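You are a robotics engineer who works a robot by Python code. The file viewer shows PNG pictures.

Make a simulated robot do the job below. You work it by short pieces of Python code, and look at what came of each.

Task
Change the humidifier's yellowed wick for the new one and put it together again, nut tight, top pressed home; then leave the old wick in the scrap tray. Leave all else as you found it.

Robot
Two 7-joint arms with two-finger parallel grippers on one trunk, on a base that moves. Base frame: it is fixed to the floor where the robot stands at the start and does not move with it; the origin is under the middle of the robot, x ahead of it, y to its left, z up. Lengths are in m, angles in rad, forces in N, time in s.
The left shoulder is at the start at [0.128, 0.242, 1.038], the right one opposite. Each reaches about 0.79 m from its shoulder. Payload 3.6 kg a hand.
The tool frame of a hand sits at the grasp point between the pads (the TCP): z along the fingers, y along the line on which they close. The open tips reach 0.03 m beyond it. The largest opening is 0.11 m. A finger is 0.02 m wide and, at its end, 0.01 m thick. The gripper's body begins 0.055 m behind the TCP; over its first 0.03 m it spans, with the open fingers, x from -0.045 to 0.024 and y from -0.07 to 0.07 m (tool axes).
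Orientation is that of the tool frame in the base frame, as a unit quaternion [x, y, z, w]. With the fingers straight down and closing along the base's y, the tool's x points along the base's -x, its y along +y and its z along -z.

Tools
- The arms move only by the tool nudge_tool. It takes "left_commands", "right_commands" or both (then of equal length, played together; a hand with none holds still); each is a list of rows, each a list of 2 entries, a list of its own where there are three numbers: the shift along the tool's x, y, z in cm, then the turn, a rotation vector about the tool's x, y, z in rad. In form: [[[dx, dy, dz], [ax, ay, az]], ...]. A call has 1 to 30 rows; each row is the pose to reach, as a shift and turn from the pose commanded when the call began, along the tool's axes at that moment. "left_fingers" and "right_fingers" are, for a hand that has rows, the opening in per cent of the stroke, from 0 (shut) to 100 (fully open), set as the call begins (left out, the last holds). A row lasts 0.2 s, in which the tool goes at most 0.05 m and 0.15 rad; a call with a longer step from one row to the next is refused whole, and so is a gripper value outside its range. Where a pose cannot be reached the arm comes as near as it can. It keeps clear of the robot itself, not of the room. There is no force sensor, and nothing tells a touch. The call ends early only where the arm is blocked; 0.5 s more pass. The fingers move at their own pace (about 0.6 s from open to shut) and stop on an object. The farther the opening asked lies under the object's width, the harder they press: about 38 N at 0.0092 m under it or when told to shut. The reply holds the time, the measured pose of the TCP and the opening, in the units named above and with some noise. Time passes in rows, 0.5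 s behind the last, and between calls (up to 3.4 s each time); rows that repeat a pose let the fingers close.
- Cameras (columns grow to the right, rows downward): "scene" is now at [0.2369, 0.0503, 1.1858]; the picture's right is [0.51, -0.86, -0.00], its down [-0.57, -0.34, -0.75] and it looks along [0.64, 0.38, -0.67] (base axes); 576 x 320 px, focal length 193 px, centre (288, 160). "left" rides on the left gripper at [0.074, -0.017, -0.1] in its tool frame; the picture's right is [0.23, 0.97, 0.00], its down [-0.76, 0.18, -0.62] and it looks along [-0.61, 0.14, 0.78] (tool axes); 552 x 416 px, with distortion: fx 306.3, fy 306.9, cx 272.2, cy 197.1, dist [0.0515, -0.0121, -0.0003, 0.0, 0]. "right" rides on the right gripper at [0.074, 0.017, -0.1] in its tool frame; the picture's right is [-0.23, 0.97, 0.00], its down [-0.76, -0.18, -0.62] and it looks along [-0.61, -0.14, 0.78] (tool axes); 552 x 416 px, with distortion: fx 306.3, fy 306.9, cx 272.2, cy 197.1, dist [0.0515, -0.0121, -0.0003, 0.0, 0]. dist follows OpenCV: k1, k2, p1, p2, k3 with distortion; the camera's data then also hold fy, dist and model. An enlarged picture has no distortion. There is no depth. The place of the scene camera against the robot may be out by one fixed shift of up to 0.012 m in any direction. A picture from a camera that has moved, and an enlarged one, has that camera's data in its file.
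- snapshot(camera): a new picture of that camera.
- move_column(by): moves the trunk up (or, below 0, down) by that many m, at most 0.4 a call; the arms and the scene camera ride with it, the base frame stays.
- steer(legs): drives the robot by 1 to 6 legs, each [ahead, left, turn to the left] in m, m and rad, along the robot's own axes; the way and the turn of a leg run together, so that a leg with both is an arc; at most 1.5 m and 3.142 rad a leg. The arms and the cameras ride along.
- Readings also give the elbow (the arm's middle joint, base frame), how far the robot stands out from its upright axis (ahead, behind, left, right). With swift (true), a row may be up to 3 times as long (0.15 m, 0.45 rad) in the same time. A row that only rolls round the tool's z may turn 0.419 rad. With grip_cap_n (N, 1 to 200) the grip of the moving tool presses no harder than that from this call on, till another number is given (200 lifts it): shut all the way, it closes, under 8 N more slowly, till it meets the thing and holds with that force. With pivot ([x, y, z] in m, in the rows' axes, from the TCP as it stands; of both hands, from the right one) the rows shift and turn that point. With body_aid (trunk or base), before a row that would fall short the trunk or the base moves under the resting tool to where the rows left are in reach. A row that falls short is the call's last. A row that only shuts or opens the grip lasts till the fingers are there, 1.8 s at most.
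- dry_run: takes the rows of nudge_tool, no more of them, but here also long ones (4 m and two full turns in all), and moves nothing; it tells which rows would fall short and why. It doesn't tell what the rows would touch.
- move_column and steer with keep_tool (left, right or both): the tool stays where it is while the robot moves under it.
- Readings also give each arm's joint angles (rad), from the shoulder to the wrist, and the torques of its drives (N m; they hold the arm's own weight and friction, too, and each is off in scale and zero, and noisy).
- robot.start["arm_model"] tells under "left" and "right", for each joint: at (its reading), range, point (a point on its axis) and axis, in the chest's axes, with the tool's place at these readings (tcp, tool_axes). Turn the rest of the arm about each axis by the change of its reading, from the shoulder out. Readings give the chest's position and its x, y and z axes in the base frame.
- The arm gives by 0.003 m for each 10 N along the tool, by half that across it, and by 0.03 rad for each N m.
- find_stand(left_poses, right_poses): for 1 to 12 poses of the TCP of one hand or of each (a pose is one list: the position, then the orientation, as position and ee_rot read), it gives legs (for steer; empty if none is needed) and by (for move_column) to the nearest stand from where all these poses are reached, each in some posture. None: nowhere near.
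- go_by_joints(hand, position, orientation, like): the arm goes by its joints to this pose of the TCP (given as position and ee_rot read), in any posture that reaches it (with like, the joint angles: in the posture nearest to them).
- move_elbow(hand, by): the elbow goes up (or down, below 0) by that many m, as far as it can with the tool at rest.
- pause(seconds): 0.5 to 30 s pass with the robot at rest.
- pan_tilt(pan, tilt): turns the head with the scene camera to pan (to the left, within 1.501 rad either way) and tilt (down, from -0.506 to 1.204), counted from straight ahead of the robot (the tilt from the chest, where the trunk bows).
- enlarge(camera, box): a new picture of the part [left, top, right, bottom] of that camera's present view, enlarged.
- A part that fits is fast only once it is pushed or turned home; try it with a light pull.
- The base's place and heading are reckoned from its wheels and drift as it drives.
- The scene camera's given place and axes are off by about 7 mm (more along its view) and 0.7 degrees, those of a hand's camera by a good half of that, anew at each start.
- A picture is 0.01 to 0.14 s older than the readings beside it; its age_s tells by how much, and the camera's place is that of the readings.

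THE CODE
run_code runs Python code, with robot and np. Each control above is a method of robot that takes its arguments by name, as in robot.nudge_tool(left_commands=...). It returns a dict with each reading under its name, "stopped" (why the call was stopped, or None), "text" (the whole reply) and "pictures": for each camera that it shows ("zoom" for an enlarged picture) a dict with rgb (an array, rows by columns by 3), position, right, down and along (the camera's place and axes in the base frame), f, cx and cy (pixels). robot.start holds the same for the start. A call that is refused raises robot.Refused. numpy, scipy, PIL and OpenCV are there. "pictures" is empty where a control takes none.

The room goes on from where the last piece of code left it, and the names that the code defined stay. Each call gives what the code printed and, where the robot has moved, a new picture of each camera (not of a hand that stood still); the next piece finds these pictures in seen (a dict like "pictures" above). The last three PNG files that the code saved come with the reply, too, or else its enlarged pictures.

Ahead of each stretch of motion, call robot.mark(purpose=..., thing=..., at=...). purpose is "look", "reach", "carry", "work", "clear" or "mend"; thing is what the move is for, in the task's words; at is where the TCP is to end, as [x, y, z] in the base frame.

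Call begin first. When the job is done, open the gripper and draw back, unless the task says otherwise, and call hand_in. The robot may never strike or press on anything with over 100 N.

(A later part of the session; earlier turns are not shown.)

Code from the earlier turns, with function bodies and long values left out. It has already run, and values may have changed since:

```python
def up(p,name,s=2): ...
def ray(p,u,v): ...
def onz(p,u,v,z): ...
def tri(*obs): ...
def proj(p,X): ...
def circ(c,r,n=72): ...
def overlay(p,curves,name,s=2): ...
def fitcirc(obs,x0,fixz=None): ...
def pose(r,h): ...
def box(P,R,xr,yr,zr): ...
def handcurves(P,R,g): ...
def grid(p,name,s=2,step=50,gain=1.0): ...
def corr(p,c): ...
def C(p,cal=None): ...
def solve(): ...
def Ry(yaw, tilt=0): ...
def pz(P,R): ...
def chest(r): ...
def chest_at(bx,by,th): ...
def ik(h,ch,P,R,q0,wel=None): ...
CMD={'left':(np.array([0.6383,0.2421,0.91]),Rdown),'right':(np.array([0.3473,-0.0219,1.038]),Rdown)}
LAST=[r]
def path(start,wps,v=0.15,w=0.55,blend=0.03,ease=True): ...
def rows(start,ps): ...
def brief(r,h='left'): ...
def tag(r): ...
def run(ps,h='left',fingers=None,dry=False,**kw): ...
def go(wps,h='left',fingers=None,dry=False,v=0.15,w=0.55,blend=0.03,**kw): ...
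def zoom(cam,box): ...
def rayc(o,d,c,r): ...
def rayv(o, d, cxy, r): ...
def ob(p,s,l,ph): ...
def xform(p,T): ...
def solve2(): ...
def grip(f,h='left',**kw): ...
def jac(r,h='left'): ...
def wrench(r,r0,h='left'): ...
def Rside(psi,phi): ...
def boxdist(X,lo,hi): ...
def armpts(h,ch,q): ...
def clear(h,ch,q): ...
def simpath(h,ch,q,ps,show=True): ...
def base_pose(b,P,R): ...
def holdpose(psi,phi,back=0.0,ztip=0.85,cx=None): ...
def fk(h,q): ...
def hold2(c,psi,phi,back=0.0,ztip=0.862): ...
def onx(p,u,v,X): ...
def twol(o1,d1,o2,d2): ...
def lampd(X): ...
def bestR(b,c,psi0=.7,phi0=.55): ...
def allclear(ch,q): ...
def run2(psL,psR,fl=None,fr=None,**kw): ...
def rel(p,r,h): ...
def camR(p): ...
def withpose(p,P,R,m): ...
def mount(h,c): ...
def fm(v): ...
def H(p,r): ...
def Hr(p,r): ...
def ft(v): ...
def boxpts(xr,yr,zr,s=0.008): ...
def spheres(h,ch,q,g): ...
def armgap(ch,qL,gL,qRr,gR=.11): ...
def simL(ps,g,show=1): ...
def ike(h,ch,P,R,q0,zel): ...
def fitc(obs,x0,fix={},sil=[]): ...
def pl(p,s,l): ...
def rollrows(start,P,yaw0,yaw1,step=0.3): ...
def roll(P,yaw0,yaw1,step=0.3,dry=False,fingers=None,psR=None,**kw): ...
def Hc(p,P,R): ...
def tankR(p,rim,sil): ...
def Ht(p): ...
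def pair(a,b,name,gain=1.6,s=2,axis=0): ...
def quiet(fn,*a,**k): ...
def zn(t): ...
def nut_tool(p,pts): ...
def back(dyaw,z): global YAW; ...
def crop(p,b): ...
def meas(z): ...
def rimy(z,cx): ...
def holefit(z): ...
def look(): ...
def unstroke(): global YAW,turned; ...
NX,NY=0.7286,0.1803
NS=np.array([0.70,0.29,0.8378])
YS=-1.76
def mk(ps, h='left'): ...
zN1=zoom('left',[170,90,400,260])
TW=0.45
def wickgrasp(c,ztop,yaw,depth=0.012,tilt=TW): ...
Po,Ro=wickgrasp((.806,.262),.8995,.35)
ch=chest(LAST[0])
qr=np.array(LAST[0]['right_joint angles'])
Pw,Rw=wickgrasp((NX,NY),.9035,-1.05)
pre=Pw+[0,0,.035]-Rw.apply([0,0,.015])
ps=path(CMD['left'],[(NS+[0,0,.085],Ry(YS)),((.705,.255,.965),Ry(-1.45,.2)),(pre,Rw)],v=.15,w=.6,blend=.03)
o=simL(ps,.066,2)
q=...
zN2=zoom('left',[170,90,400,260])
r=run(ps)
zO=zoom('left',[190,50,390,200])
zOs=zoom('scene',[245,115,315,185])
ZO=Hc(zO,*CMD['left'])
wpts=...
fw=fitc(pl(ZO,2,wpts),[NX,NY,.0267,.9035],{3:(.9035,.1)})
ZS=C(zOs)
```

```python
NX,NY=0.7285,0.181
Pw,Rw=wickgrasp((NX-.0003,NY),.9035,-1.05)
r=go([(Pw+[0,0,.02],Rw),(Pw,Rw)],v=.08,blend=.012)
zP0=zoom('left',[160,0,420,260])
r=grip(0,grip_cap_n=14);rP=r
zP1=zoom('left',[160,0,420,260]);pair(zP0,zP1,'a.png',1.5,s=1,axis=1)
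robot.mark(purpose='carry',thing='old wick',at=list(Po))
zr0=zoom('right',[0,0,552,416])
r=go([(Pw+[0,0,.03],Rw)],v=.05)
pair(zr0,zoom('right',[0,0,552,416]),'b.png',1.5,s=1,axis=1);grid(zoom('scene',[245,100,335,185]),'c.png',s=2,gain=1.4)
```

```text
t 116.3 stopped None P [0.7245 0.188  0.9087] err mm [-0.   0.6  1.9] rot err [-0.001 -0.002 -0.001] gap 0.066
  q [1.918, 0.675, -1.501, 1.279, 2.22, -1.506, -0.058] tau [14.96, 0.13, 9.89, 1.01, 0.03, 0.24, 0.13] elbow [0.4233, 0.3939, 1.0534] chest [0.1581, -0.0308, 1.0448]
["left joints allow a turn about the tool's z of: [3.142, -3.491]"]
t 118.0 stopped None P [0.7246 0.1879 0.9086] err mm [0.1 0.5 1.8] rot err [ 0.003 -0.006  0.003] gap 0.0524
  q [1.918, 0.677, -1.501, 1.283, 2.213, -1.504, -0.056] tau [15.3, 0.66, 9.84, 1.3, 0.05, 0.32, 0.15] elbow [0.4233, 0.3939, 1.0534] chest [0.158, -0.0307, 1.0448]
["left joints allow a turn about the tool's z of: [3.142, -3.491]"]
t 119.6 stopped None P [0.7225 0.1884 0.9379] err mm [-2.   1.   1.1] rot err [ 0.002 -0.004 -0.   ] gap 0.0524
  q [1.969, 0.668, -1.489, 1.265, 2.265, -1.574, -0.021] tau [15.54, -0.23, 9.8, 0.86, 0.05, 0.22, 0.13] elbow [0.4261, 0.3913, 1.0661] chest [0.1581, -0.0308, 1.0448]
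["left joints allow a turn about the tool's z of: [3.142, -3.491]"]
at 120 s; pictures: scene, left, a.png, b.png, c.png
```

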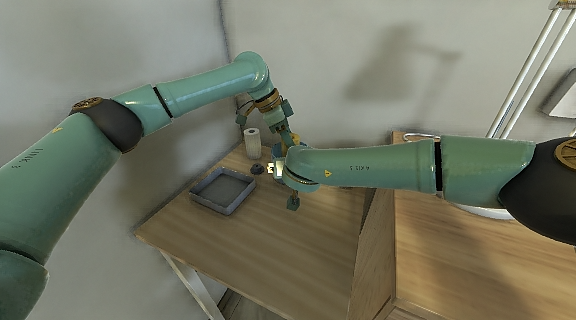

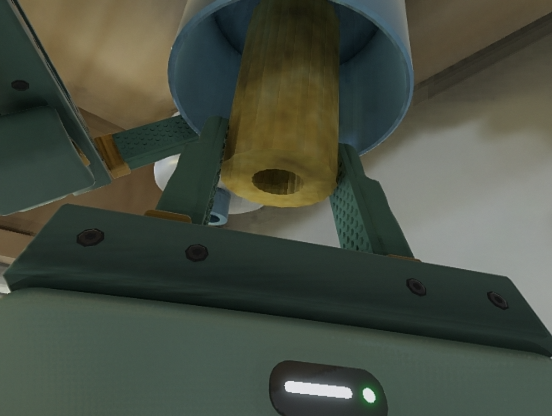

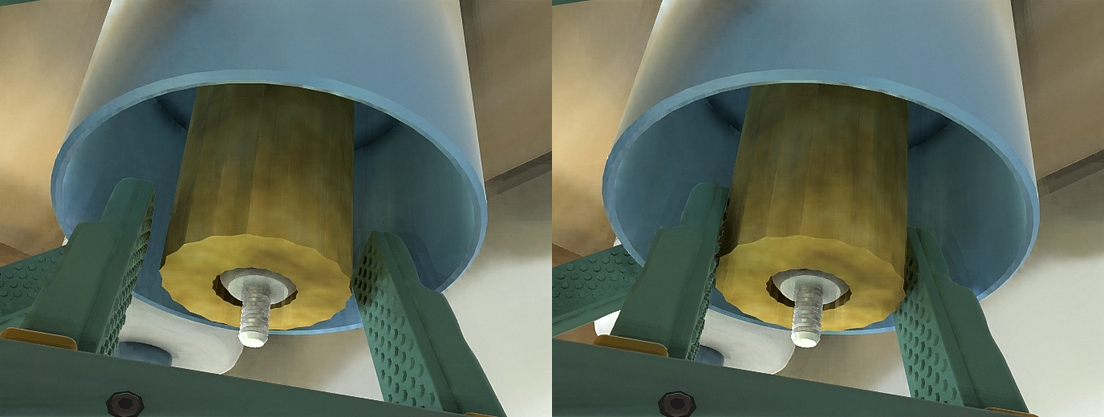

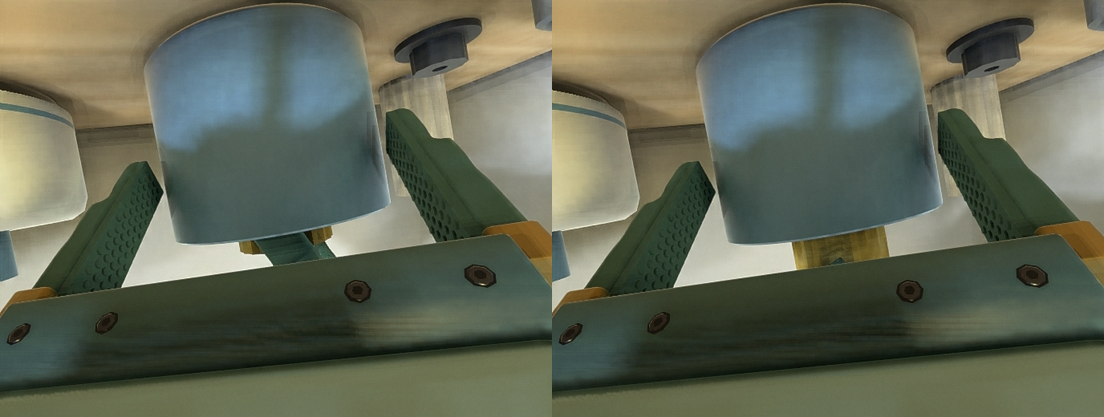

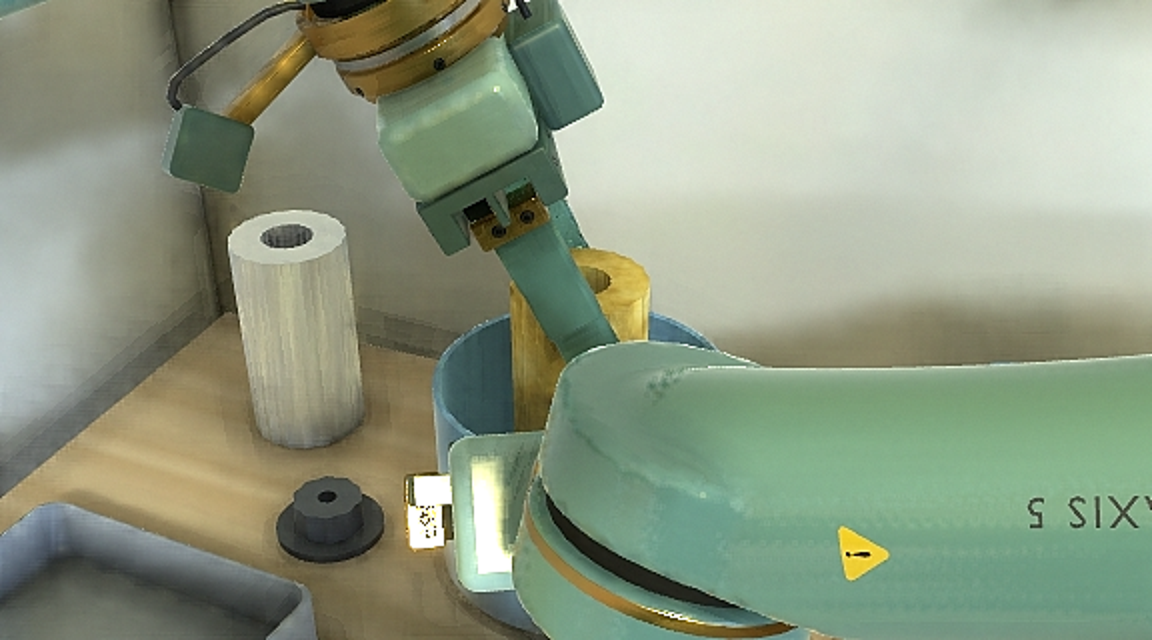

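```python
OW=(.805,.262)
Po,Ro=wickgrasp(OW,.898,.35)
Pm,Rm_=wickgrasp((.765,.222),.9035+.125,-.3)
ps=path(CMD['left'],[(Pw+[0,0,.132],Rw)],v=.09)
ps2=path(ps[-1],[(Pm,Rm_),(Po+[0,0,.108],Ry(.2,TW)),(Po+[0,0,.07],Ro),(Po+[0,0,.012],Ro)],v=.12,w=.66,blend=.012)
ps3=path(ps2[-1],[(Po,Ro)],v=.04)
psA=ps+ps2+ps3;print(len(psA),max((psA[i][1].inv()*psA[i+1][1]).magnitude() for i in range(len(psA)-1)))
o=simL(psA,.053,3);run(psA[:30],dry=True)
```

```text
28 0.1269999999818572
0 [0.725 0.187 0.941] [ 1.97  0.66 -1.49  1.25  2.28 -1.59 -0.02] e 0.0 el [0.428 0.387 1.066] gap 0.033 [0.69 0.17 0.94]
3 [0.725 0.187 0.988] [ 2.06  0.63 -1.48  1.19  2.36 -1.69  0.02] e 0.0 el [0.429 0.379 1.09 ] gap 0.035 [0.69 0.16 0.96]
6 [0.725 0.187 1.035] [ 2.15  0.59 -1.48  1.1   2.46 -1.8   0.05] e 0.0 el [0.431 0.367 1.115] gap 0.067 [0.69 0.16 1.  ]
9 [0.73  0.194 1.038] [ 2.17  0.6  -1.51  1.11  2.41 -1.76  0.15] e 0.0 el [0.428 0.37  1.119] gap 0.074 [0.7  0.17 1.01]
12 [0.747 0.212 1.034] [ 2.21  0.61 -1.6   1.15  2.26 -1.64  0.49] e 0.0 el [0.423 0.373 1.127] gap 0.092 [0.73 0.17 1.  ]
15 [0.769 0.234 1.026] [ 2.24  0.56 -1.71  1.1   2.14 -1.6   0.83] e 0.0 el [0.428 0.36  1.135] gap 0.108 [0.64 0.22 1.06]
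18 [0.797 0.259 1.005] [ 2.23  0.45 -1.81  0.91  2.07 -1.58  1.11] e 0.0 el [0.444 0.33  1.132] gap 0.102 [0.68 0.2  1.04]
21 [0.798 0.259 0.936] [ 2.15  0.46 -1.89  0.99  1.96 -1.47  1.3 ] e 0.0 el [0.45  0.334 1.107] gap 0.053 [0.69 0.18 0.97]
24 [0.798 0.259 0.912] [ 2.11  0.47 -1.9   1.02  1.92 -1.42  1.3 ] e 0.0 el [0.451 0.337 1.096] gap 0.042 [0.69 0.18 0.96]
27 [0.798 0.259 0.901] [ 2.09  0.47 -1.91  1.02  1.9  -1.4   1.31] e 0.0 el [0.452 0.337 1.092] gap 0.037 [0.68 0.18 0.96]
28 rows; every row is in reach
at 120 s; pictures: scene
```

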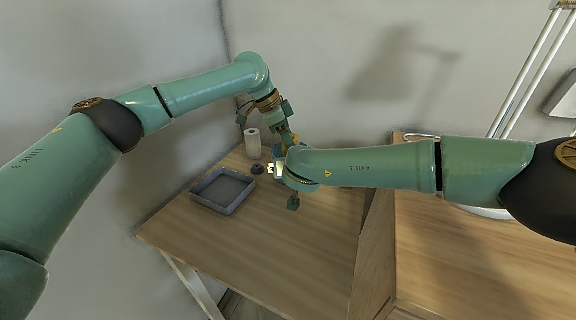

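```python
r=run(psA);rQ=r
zQ=zoom('left',[160,0,420,260]);grid(zQ,'a.png',gain=1.5)
zQs=zoom('scene',[240,100,330,185]);grid(zQs,'b.png',s=3,gain=1.4)
zQr=zoom('right',[130,0,470,280]);grid(zQr,'c.png',gain=1.5)
```

```text
t 125.5 stopped None P [0.797  0.2602 0.9031] err mm [-1.1  0.7  1.8] rot err [ 0.001 -0.005 -0.001] gap 0.0524
  q [2.093, 0.478, -1.909, 1.031, 1.894, -1.389, 1.314] tau [15.34, 0.17, 6.75, -0.23, -0.04, 0.06, 0.2] elbow [0.4501, 0.3391, 1.0964] chest [0.1556, -0.0302, 1.0476]
["left joints allow a turn about the tool's z of: [4.363, -1.745]"]
at 126 s; pictures: scene, left, a.png, b.png, c.png
```

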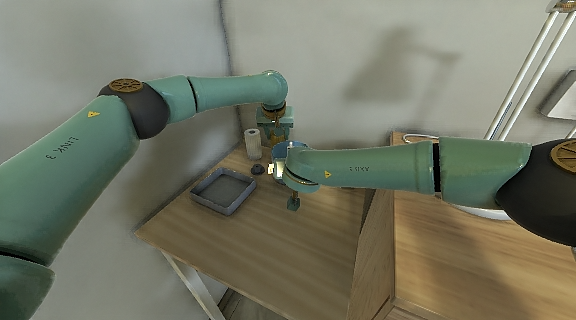

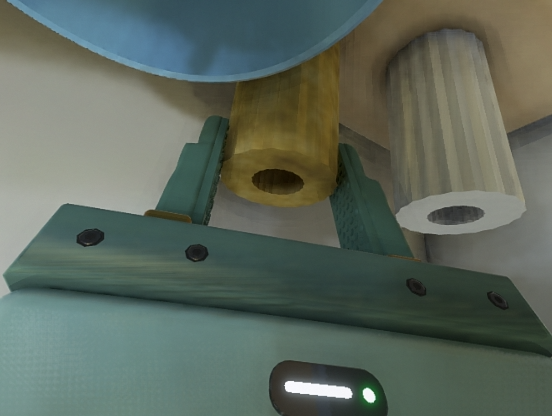

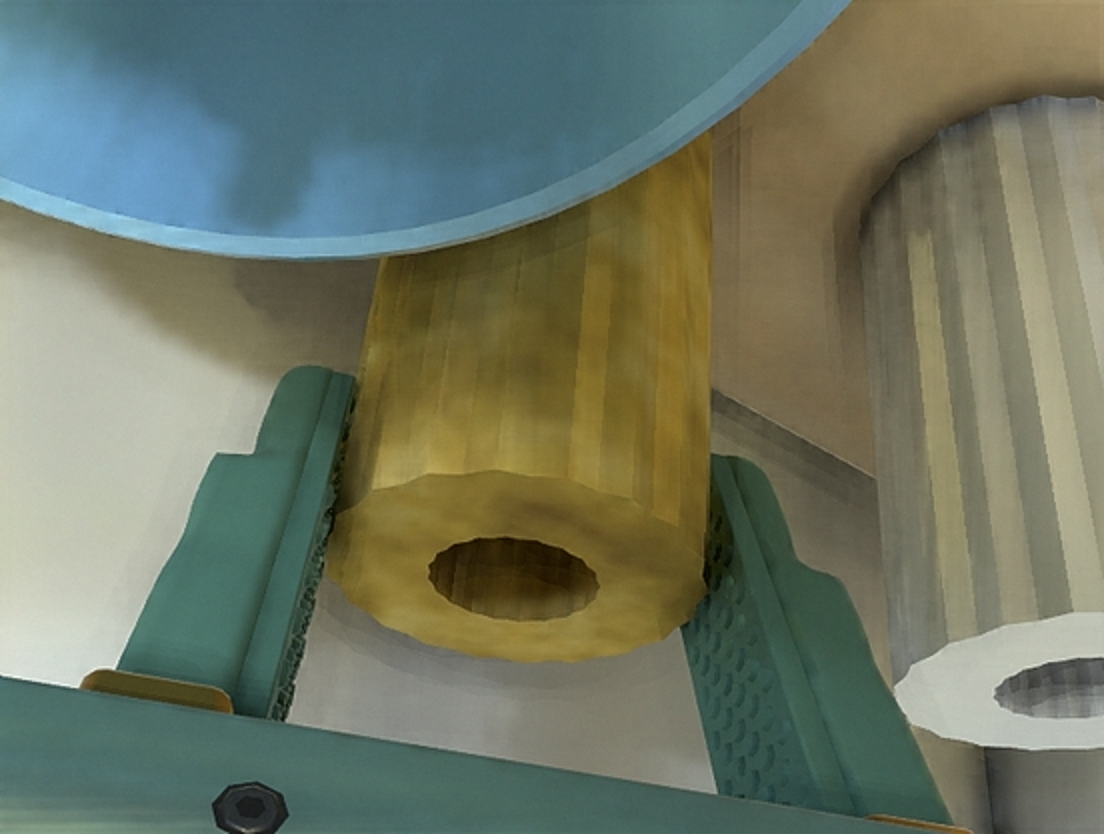

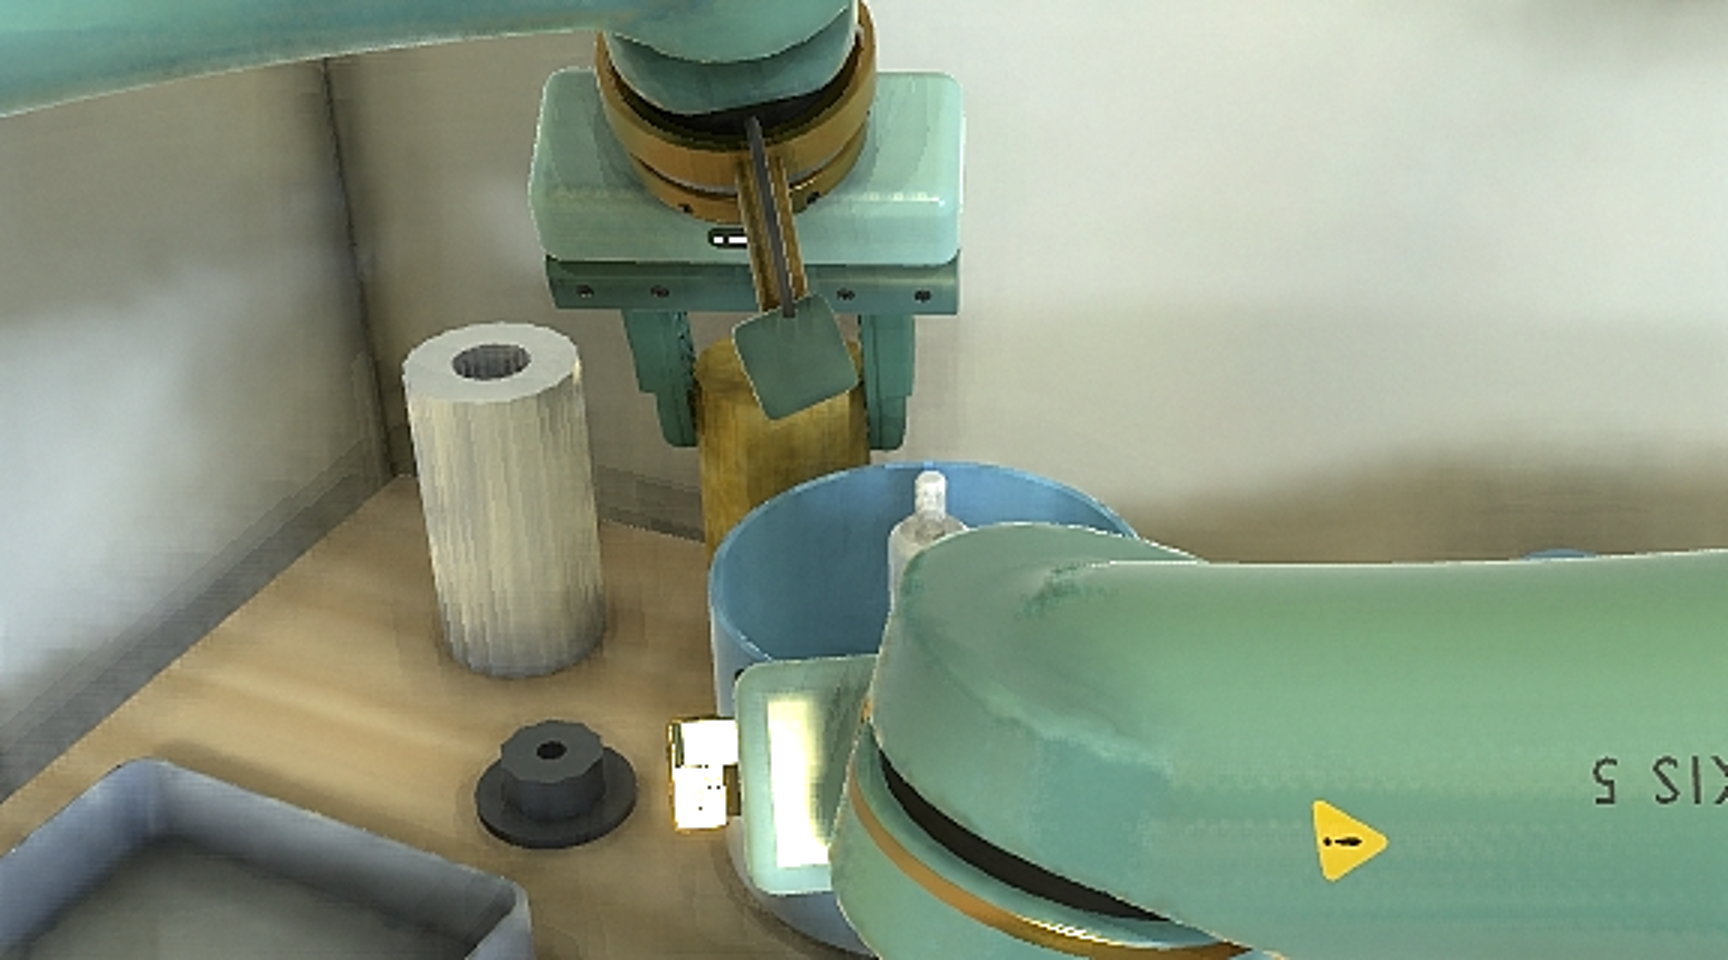

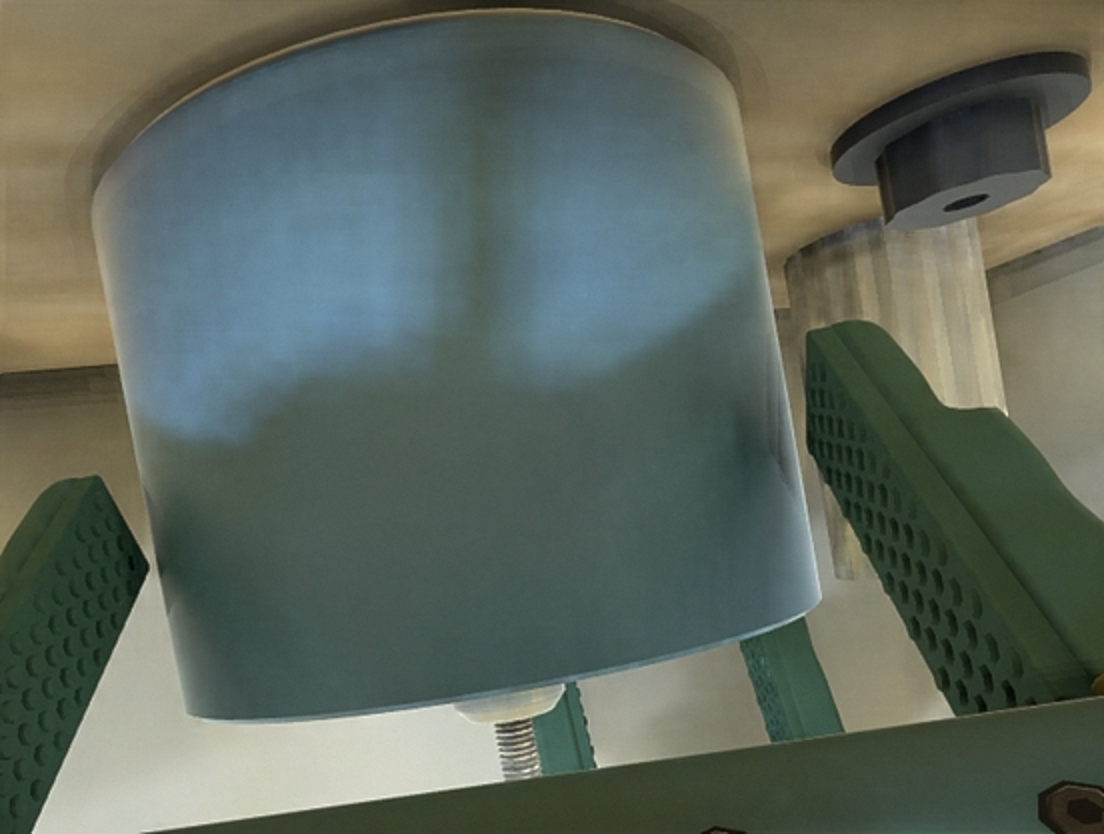

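```python
zQ2=zoom('left',[370,15,545,245]);grid(zQ2,'a.png',gain=1.5)
ZQ=Hc(zQ,*CMD['left'])
print('old hole',fitc(pl(ZQ,2,[(428,572),(455,543),(505,535),(570,552),(599,585),(575,612),(520,620),(455,603)]),[.805,.262,.012,.9],{2:(.0119,.1)}))
print('old top',fitc(pl(ZQ,2,[(497,470),(430,474),(372,489),(566,478),(630,497),(678,526),(706,562),(690,620),(648,645),(595,659),(538,662),(475,657),(415,640),(365,613),(333,580)]),[.805,.262,.0267,.9],{2:(.0267,.1)}))
```

```text
old hole (array([0.8046, 0.2616, 0.0119, 0.8972]), array([ 0. , -0.1,  0.1, -0.1,  0. ,  0. ,  0. , -0. , -0. ]))
old top (array([0.8048, 0.2619, 0.0267, 0.8971]), array([-0.1, -0.1,  0.1, -0. ,  0.1,  0.1,  0.1, -0.2, -0.2, -0. , -0. ,
        0.2,  0.2,  0. , -0.1, -0. ]))
at 126 s; pictures: a.png
```

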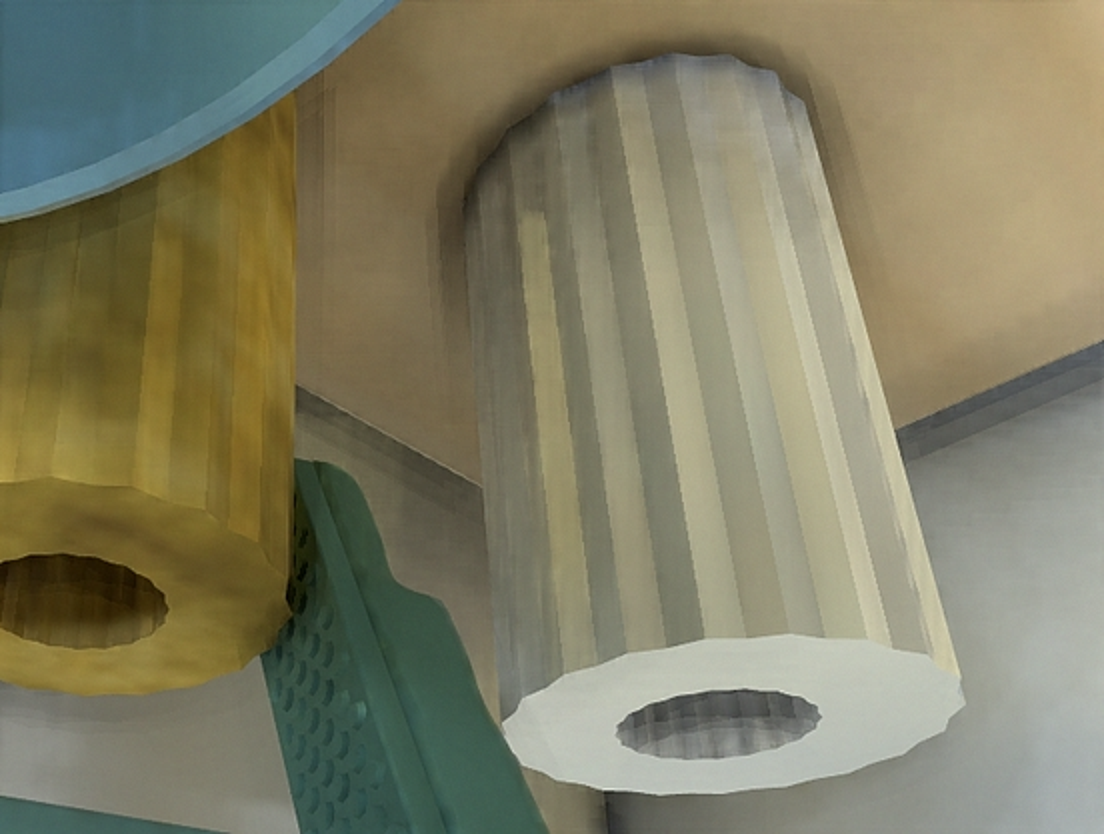

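```python
ZQ2=Hc(zQ2,*CMD['left'])
top=[(500,724),(521,699),(565,673),(626,653),(706,638),(790,634),(867,639),(927,653),(960,676),(966,703),(945,731),(899,756),(835,776),(760,790),(685,795),(614,791),(555,777)]
print('new top',fitc(pl(ZQ2,2,top),[.773,.345,.0267,.9],{2:(.0267,.1)}))
print('new foot',fitc(pl(ZQ2,2,[(476,166),(506,131),(553,94),(610,68),(669,54),(728,55),(775,71),(803,99)]),[.773,.345,.0267,.8],{2:(.0267,.1)}))
Pn,Rn=wickgrasp((.7735,.3445),.8975,.8)
ps=path(CMD['left'],[(Po+[0,0,.055],Ro),(Pn+[0,0,.062],Rn),(Pn+[0,0,.045],Rn)],v=.13,w=.6,blend=.02)
o=simL(ps,.066,2)
q,e,el=ik('left',chest(LAST[0]),Pn,Rn,o[-1][0]);print(q,el,armgap(chest(LAST[0]),q,.066,qr))
```

```text
new top (array([0.7742, 0.345 , 0.0267, 0.8968]), array([ 0.3, -0. ,  0. , -0.1, -0.1, -0.2, -0.1,  0. ,  0. ,  0.1,  0.1,
        0. , -0.1, -0. , -0. , -0.1, -0.3, -0. ]))
new foot (array([0.7726, 0.3415, 0.0267, 0.8021]), array([ 0.1, -0.1,  0. , -0.1,  0. ,  0. ,  0.1, -0.1, -0. ]))
0 [0.798 0.259 0.907] [ 2.09  0.46 -1.9   1.    1.91 -1.4   1.3 ] e 0.0 el [0.451 0.335 1.095] gap 0.041 [0.69 0.18 0.96]
2 [0.797 0.261 0.948] [ 2.15  0.46 -1.88  0.97  1.98 -1.49  1.28] e 0.0 el [0.448 0.332 1.113] gap 0.06 [0.69 0.19 0.98]
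4 [0.785 0.294 0.959] [ 2.2   0.49 -1.93  0.99  2.   -1.56  1.47] e 0.0 el [0.44  0.343 1.123] gap 0.075 [0.68 0.22 0.99]
6 [0.771 0.333 0.962] [ 2.23  0.53 -2.    1.    2.03 -1.63  1.67] e 0.0 el [0.432 0.354 1.129] gap 0.087 [0.68 0.25 1.  ]
8 [0.768 0.339 0.946] [ 2.21  0.54 -2.01  1.01  2.01 -1.61  1.71] e 0.0 el [0.432 0.358 1.123] gap 0.081 [0.68 0.25 0.98]
[ 2.1455  0.5572 -2.0298  1.0496  1.9341 -1.5121  1.7235] [0.4351 0.3621 1.1041] (0.059, array([0.67, 0.24, 0.98]))
at 126 s; pictures: none, as the robot has not moved
```

```python
robot.mark(purpose='clear',thing='old wick',at=list(Po+[0,0,.055]))
r=quiet(grip,61)
zQ3=zoom('left',[160,0,420,260])
Pn,Rn=wickgrasp((.7738,.3442),.897,.8)
robot.mark(purpose='reach',thing='new wick',at=list(Pn))
r=go([(Po+[0,0,.055],Ro),(Pn+[0,0,.058],Rn),(Pn+[0,0,.04],Rn)],v=.13,w=.6,blend=.02)
zR=zoom('left',[160,0,420,260]);grid(zR,'a.png',gain=1.4);grid(zoom('scene',[225,100,315,185]),'b.png',s=2,gain=1.4)
```

```text
t 128.4 stopped None P [0.7672 0.3388 0.9417] err mm [-1.4 -0.1  1.4] rot err [-0.001 -0.004  0.003] gap 0.0673
  q [2.222, 0.557, -2.021, 1.044, 2.0, -1.595, 1.724] tau [15.4, -0.66, 7.64, -0.93, -0.39, -0.14, 0.12] elbow [0.4323, 0.3619, 1.1245] chest [0.1568, -0.0301, 1.0472]
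["left joints allow a turn about the tool's z of: [4.712, -1.396]"]
at 128 s; pictures: scene, left, a.png, b.png
```

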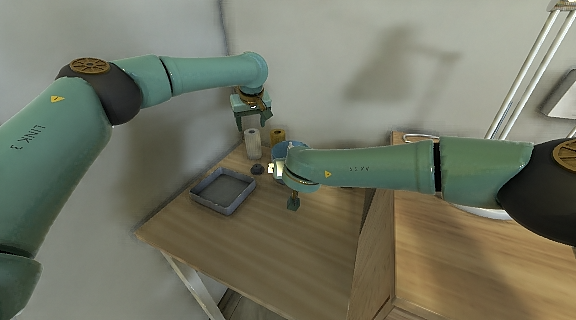

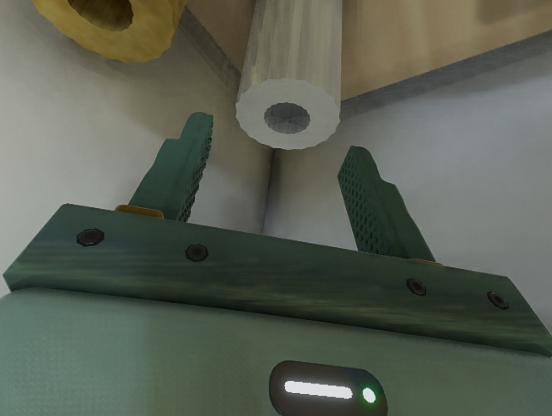

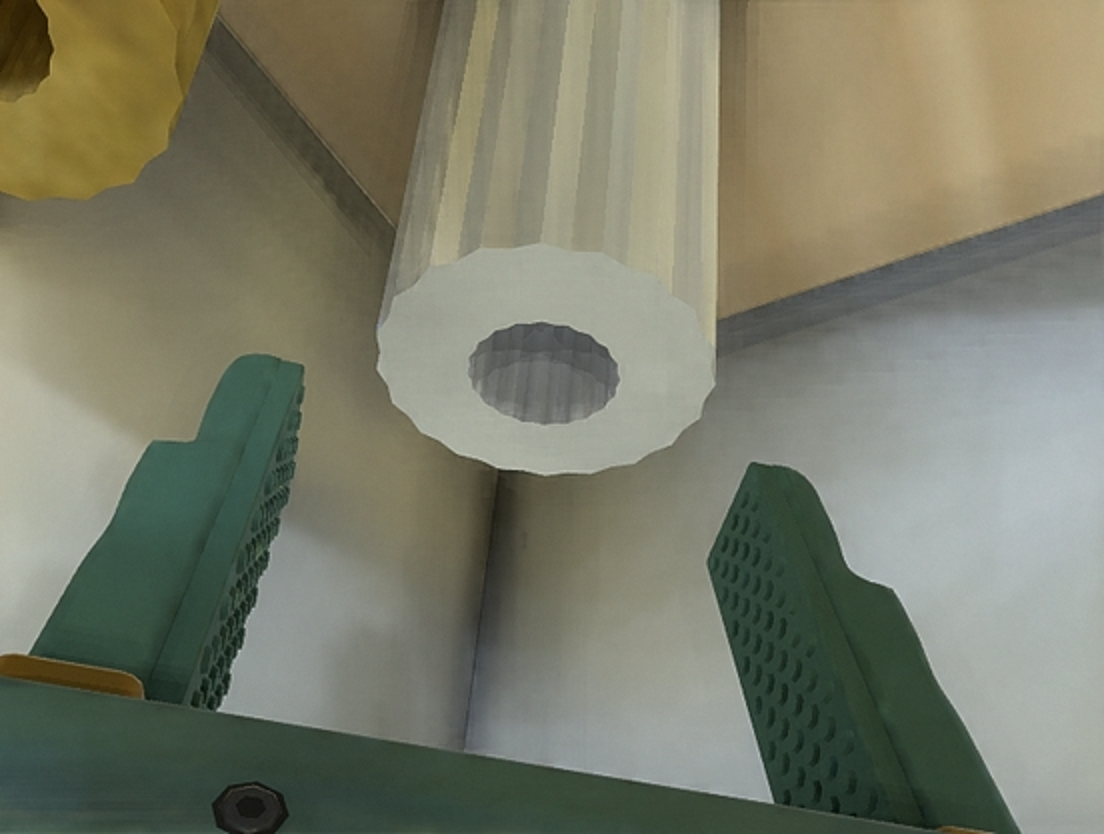

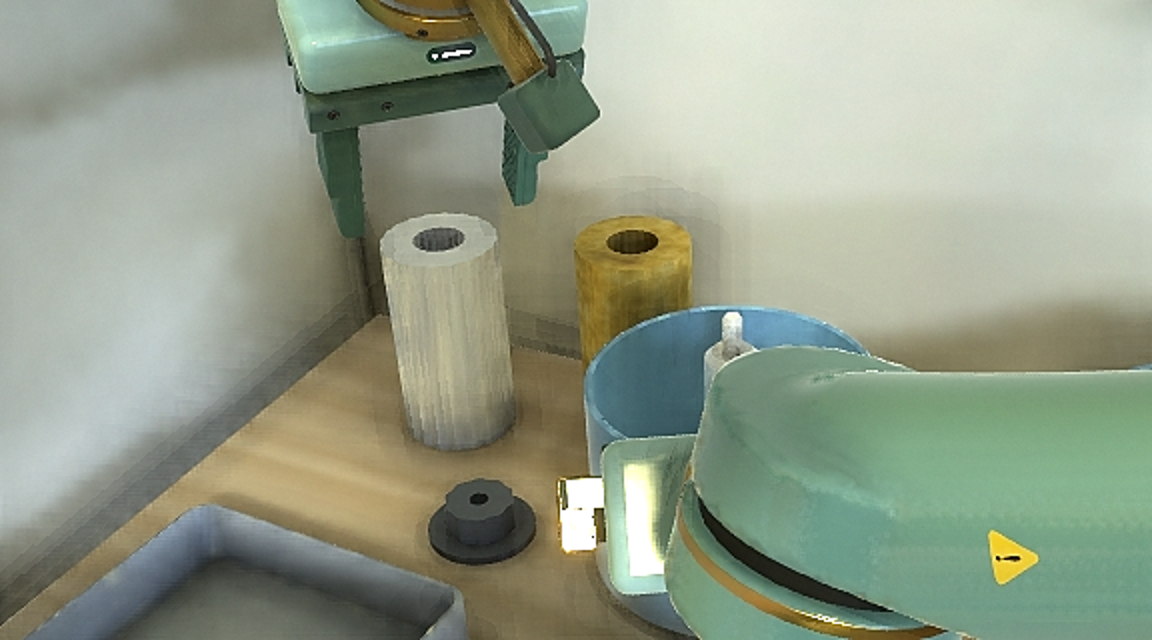

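```python
ZR=Hc(zR,*CMD['left'])
f=fitc(pl(ZR,2,[(484,247),(542,243),(601,252),(657,275),(695,306),(715,345),(716,386),(701,421),(670,449),(633,465),(588,475),(540,475),(490,467),(450,451),(413,428),(389,400),(377,367),(377,330),(394,295),(432,265)]),[.773,.345,.0267,.9],{2:(.0267,.1)});print(f)
c=(f[0][:2]+[.7738,.3442])/2 if np.linalg.norm(f[0][:2]-[.7738,.3442])<.004 else None
print(c)
Pn,Rn=wickgrasp(c,.897,.8)
r=go([(Pn,Rn)],v=.08)
zS0=zoom('left',[160,0,420,260])
r=grip(0);rS=r
zS1=zoom('left',[160,0,420,260]);pair(zS0,zS1,'a.png',1.3,s=1,axis=1);grid(zS1,'b.png',gain=1.3)
```

```text
(array([0.773 , 0.3452, 0.0267, 0.899 ]), array([-0. , -0.1, -0.1,  0. ,  0.1, -0.1, -0.2,  0.1,  0.2, -0. , -0. ,
       -0.2, -0. , -0.1,  0.2,  0.1, -0.2, -0. ,  0.2,  0.1, -0. ]))
[0.7734 0.3447]
t 129.9 stopped None P [0.7671 0.3408 0.9011] err mm [-1.1  1.4  0.8] rot err [ 0.001 -0.003  0.005] gap 0.0673
  q [2.168, 0.565, -2.059, 1.075, 1.943, -1.497, 1.735] tau [16.51, 0.0, 8.03, -0.9, -0.31, -0.23, 0.11] elbow [0.4332, 0.363, 1.1092] chest [0.1565, -0.0296, 1.0471]
["left joints allow a turn about the tool's z of: [4.712, -1.396]"]
t 131.6 stopped None P [0.7675 0.3407 0.9027] err mm [-0.7  1.3  2.4] rot err [0.001 0.001 0.004] gap 0.0526
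  q [2.164, 0.559, -2.056, 1.063, 1.948, -1.504, 1.728] tau [16.03, -0.34, 7.42, -0.52, -0.31, -0.23, 0.14] elbow [0.4346, 0.3621, 1.1052] chest [0.1564, -0.0297, 1.0471]
["left joints allow a turn about the tool's z of: [4.712, -1.396]"]
at 132 s; pictures: scene, left, a.png, b.png
```

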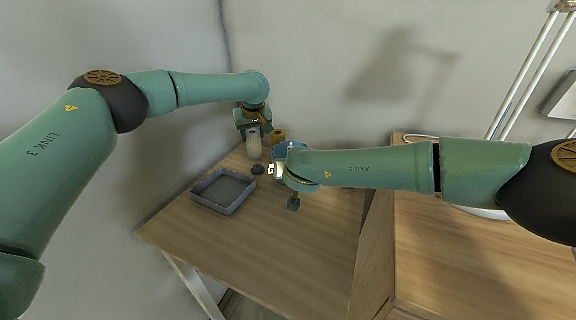

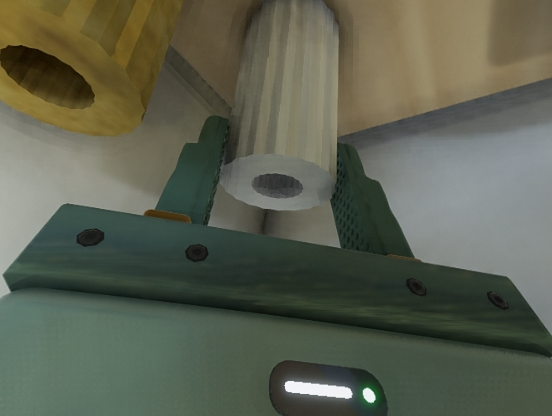

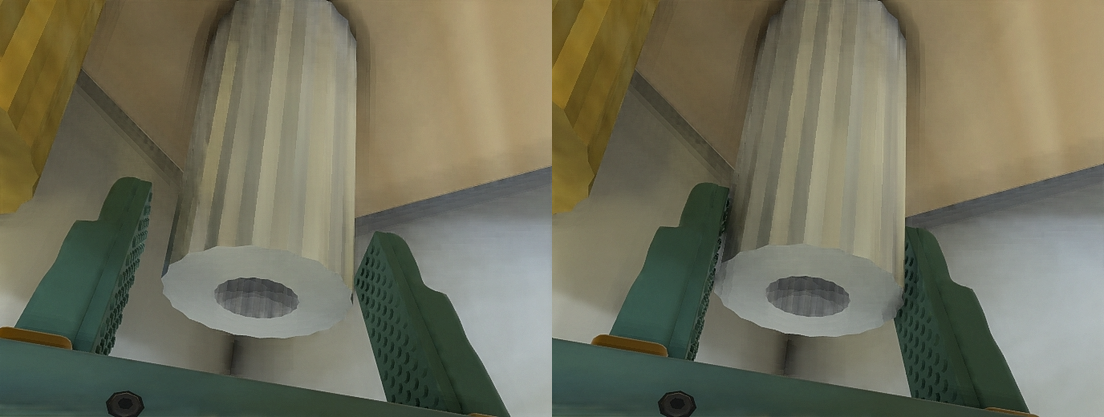

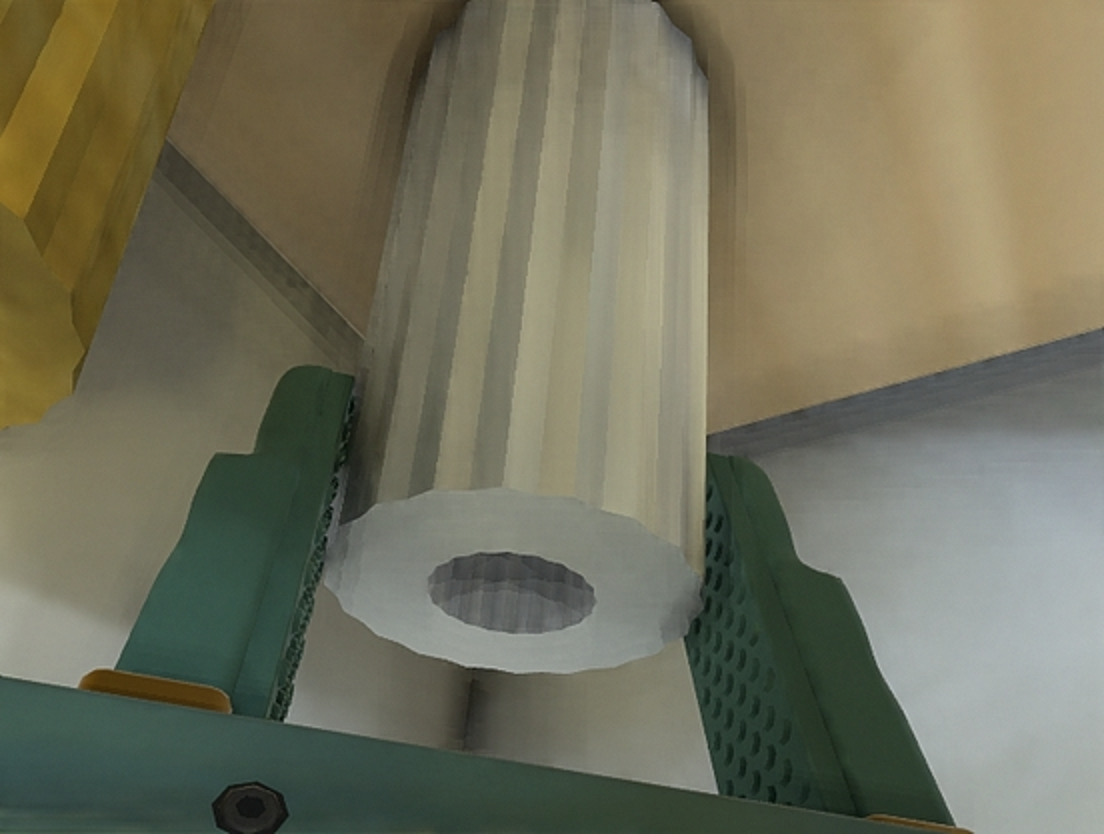

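```python
Pw,Rw=wickgrasp((NX,NY),.9035,-1.05)
Pm,Rm_=wickgrasp((.75,.262),.9035+.13,-.1)
ps=path(CMD['left'],[(Pn+[0,0,.05],Rn),(Pn+[-.004,-.005,.115],Ry(.62,TW)),(Pm,Rm_),(Pw+[0,0,.132],Ry(-.95,TW)),(Pw+[0,0,.112],Rw)],v=.13,w=.68,blend=.012)
print(len(ps),max((ps[i][1].inv()*ps[i+1][1]).magnitude() for i in range(len(ps)-1)))
o=simL(ps,.053,3);assert max(a[2][1] for a in o)<.392 and max(a[1] for a in o)<1
robot.mark(purpose='carry',thing='new wick',at=list(Pw))
r=run(ps);rT=r
zT=zoom('left',[160,0,420,260]);grid(zT,'a.png',gain=1.3)
zTs=zoom('scene',[265,90,315,160]);grid(zTs,'b.png',s=3,gain=1.2)
```

```text
19 0.13398829849750554
0 [0.768 0.339 0.907] [ 2.17  0.55 -2.05  1.05  1.96 -1.51  1.72] e 0.0 el [0.435 0.362 1.109] gap 0.064 [0.67 0.24 0.97]
3 [0.767 0.337 0.977] [ 2.27  0.55 -2.01  1.02  2.05 -1.63  1.63] e 0.0 el [0.426 0.361 1.138] gap 0.097 [0.68 0.24 1.01]
6 [0.758 0.314 1.021] [ 2.33  0.61 -1.91  1.11  2.09 -1.65  1.36] e 0.0 el [0.412 0.375 1.152] gap 0.116 [0.66 0.23 1.06]
9 [0.746 0.274 1.033] [ 2.31  0.66 -1.79  1.22  2.13 -1.61  1.02] e 0.0 el [0.404 0.389 1.148] gap 0.12 [0.62 0.24 1.07]
12 [0.737 0.237 1.037] [ 2.26  0.67 -1.67  1.24  2.22 -1.62  0.65] e 0.0 el [0.407 0.39  1.137] gap 0.101 [0.72 0.2  1.01]
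15 [0.728 0.202 1.038] [ 2.19  0.63 -1.56  1.18  2.36 -1.69  0.28] e 0.0 el [0.419 0.379 1.126] gap 0.078 [0.7  0.17 1.01]
18 [0.725 0.187 1.019] [ 2.12  0.6  -1.5   1.13  2.43 -1.75  0.03] e 0.0 el [0.429 0.371 1.109] gap 0.055 [0.69 0.16 0.99]
t 135.8 stopped None P [0.724  0.1881 1.0192] err mm [-0.8  0.7  0.4] rot err [-0.     0.001  0.001] gap 0.0526
  q [2.122, 0.606, -1.497, 1.138, 2.429, -1.752, 0.037] tau [15.46, -0.47, 8.95, 0.65, -0.02, 0.31, 0.14] elbow [0.4293, 0.3764, 1.1089] chest [0.1573, -0.0295, 1.0455]
["left joints allow a turn about the tool's z of: [3.665, -3.316]"]
at 136 s; pictures: scene, left, a.png, b.png
```

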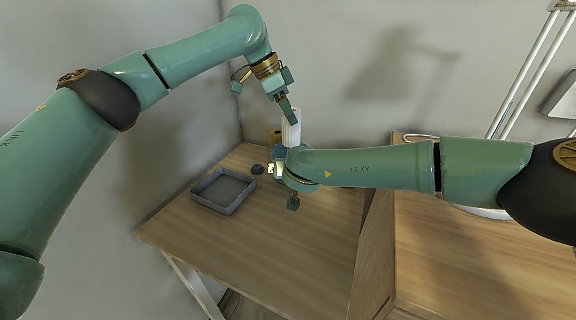

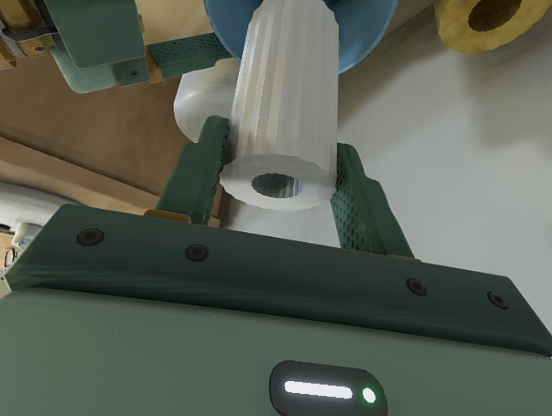

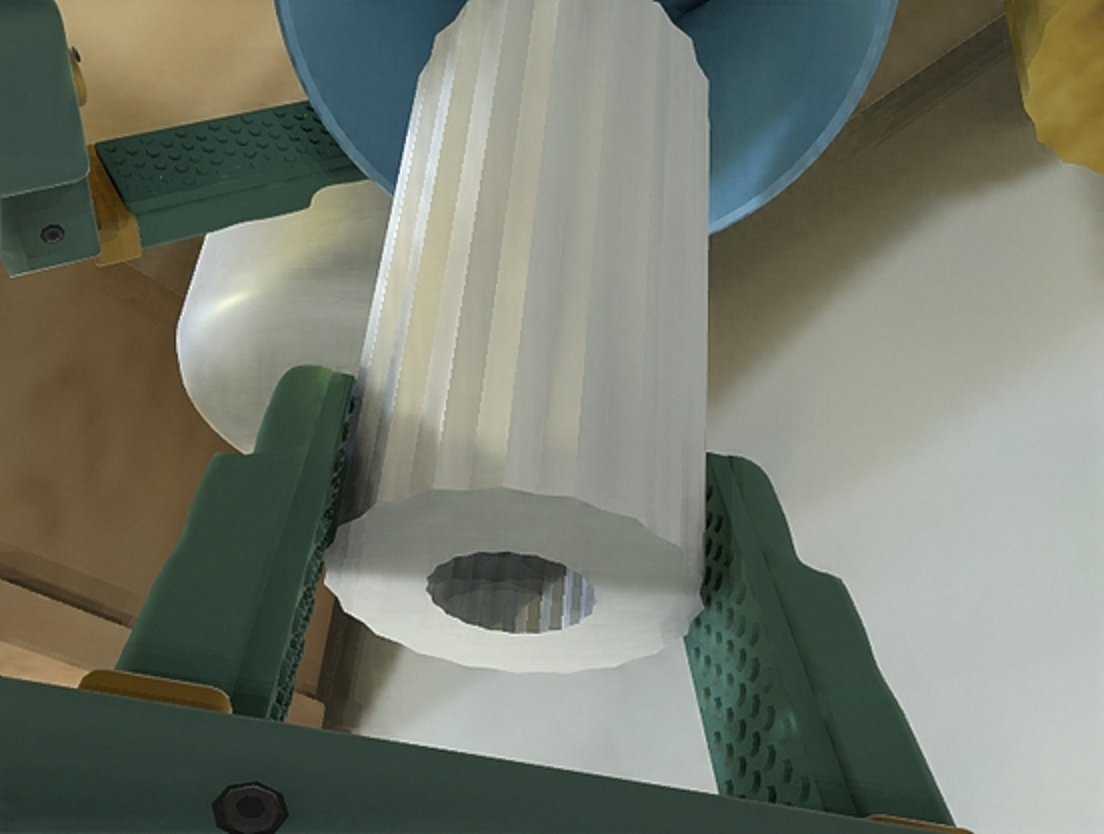

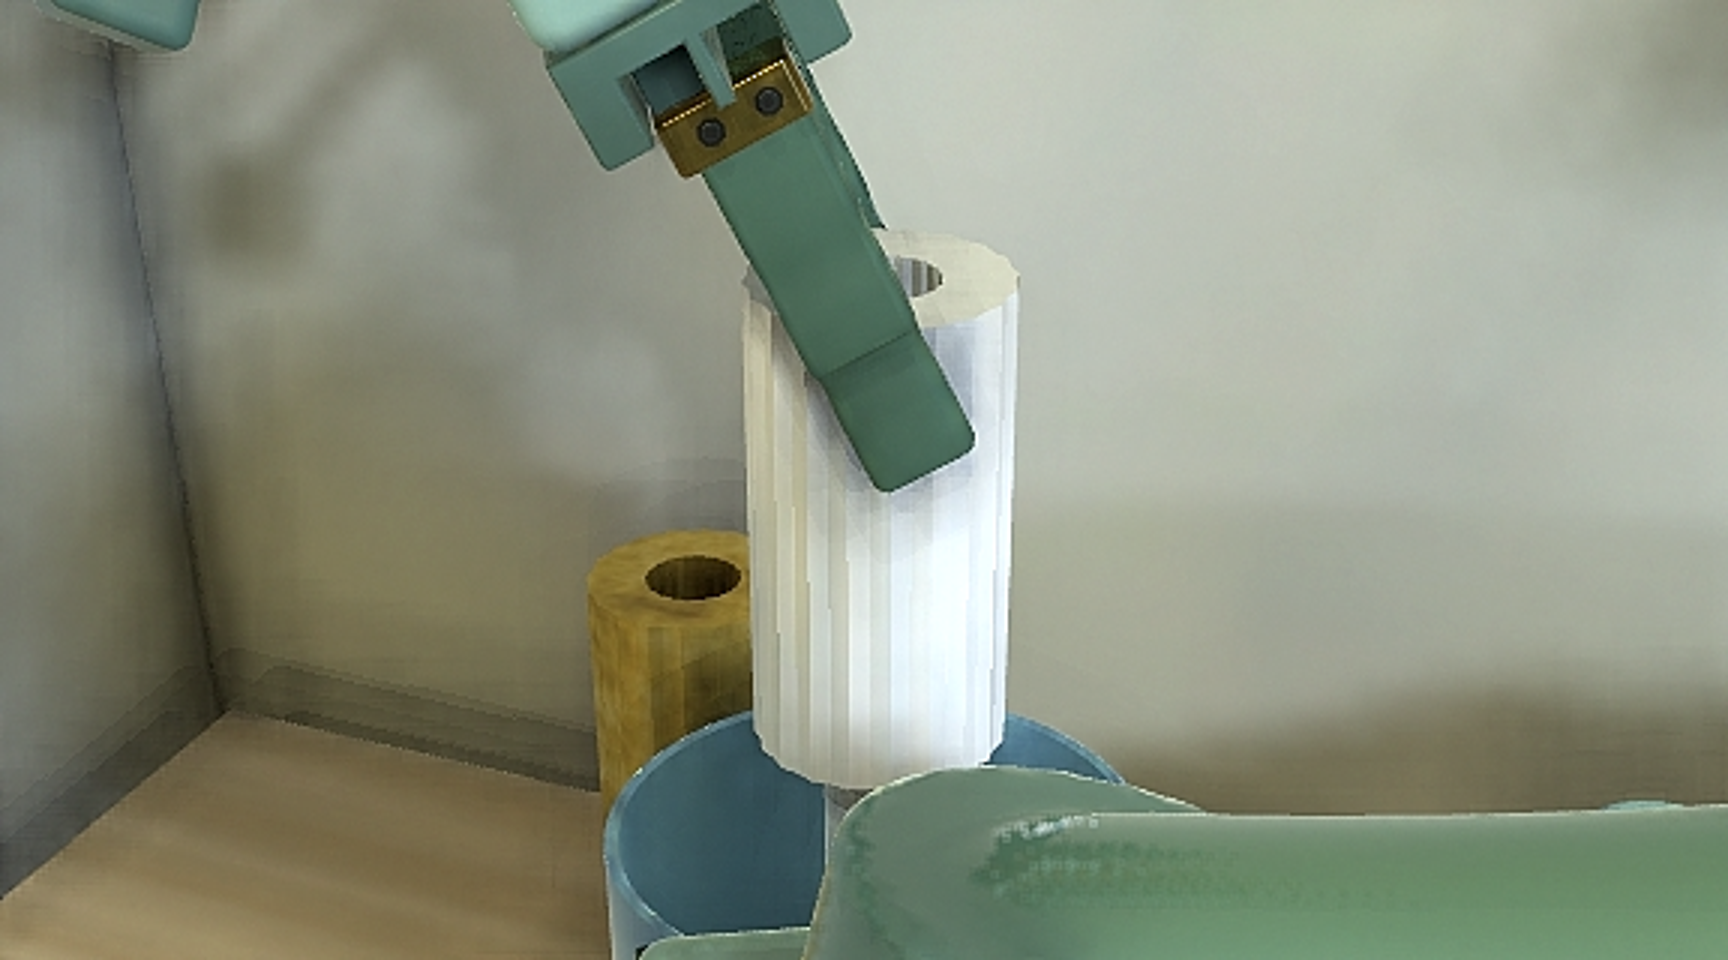

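```python
ZT_=Hc(zT,*CMD['left']);ZTs=C(zTs)
print('top',fitc(pl(ZT_,2,[(440,488),(510,487),(575,495),(640,519),(685,548),(690,634),(658,654),(615,668),(570,673),(520,673),(465,667),(415,652),(372,631),(340,604),(325,575),(378,503)]),[NX,NY,.0267,1.015],{2:(.0267,.1)}))
bot=pl(ZT_,2,[(436,36),(470,0),(657,0),(692,38),(708,76),(419,72)]);sil=pl(ZT_,2,[(410,125),(709,130)])
print('bottom',fitc(bot,[NX,NY,.0267,.917],{2:(.0267,.1)}),fitc(bot,[NX,NY,.0267,.917],{2:(.0267,.1),3:(.9175,.3)}))
rim=pl(ZT_,2,[(275,0),(290,60),(320,120),(390,195),(712,235),(800,175),(865,95),(898,0)])
print('rim',fitc(rim,[NX,NY,.0603,.888],{2:(.0603,.1)}),fitc(rim,[NX,NY,.0603,.888],{3:(.888,.1)}))
print('scene bottom',fitc(pl(ZTs,3,[(755,728),(763,748),(790,770),(830,784),(865,788),(985,757),(1004,738)]),[NX,NY,.0267,.917],{3:(.9175,.2)},pl(ZTs,3,[(753,690),(1007,690)])))
print('scene rim',fitc(pl(ZTs,3,[(604,840),(625,785),(680,742),(750,713),(1010,713),(1075,740),(1122,779),(625,900),(660,930)]),[NX,NY,.0603,.888],{3:(.888,.2)}))
zTr=zoom('right',[230,205,345,280]);grid(zTr,'a.png',gain=1.6)
```

```text
top (array([0.729 , 0.1806, 0.0267, 1.0163]), array([-0. , -0.1,  0.1,  0. ,  0.1, -0.1, -0.1, -0. , -0.1, -0. ,  0.3,
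        0.2,  0.1, -0. , -0.2, -0. , -0. ]))
bottom (array([0.7281, 0.1808, 0.0267, 0.919 ]), array([-0.1, -0.1,  0.1,  0. , -0.1,  0.1, -0. ])) (array([0.7285, 0.1802, 0.0267, 0.9175]), array([-0.1, -0.1,  0.1,  0. ,  0. ,  0.2,  0. ,  0. ]))
rim (array([0.7301, 0.1793, 0.0603, 0.8875]), array([-0.2,  0.1,  0.2, -0.1,  0. , -0.2,  0.3, -0.1, -0. ])) (array([0.7299, 0.1795, 0.0602, 0.888 ]), array([-0.2,  0.1,  0.2, -0.1,  0. , -0.2,  0.3, -0.1,  0. ]))
scene bottom (array([0.7264, 0.1806, 0.0268, 0.9175]), array([-0.1, -0. ,  0.1,  0.2,  0. , -0.4,  0.2,  0. ,  0. ,  0. ]))
scene rim (array([0.7296, 0.1829, 0.0599, 0.888 ]), array([ 0.1,  0.2, -0.3, -0.2,  0.2,  0.2, -0.2,  0.2, -0.2,  0. ]))
at 136 s; pictures: a.png
```

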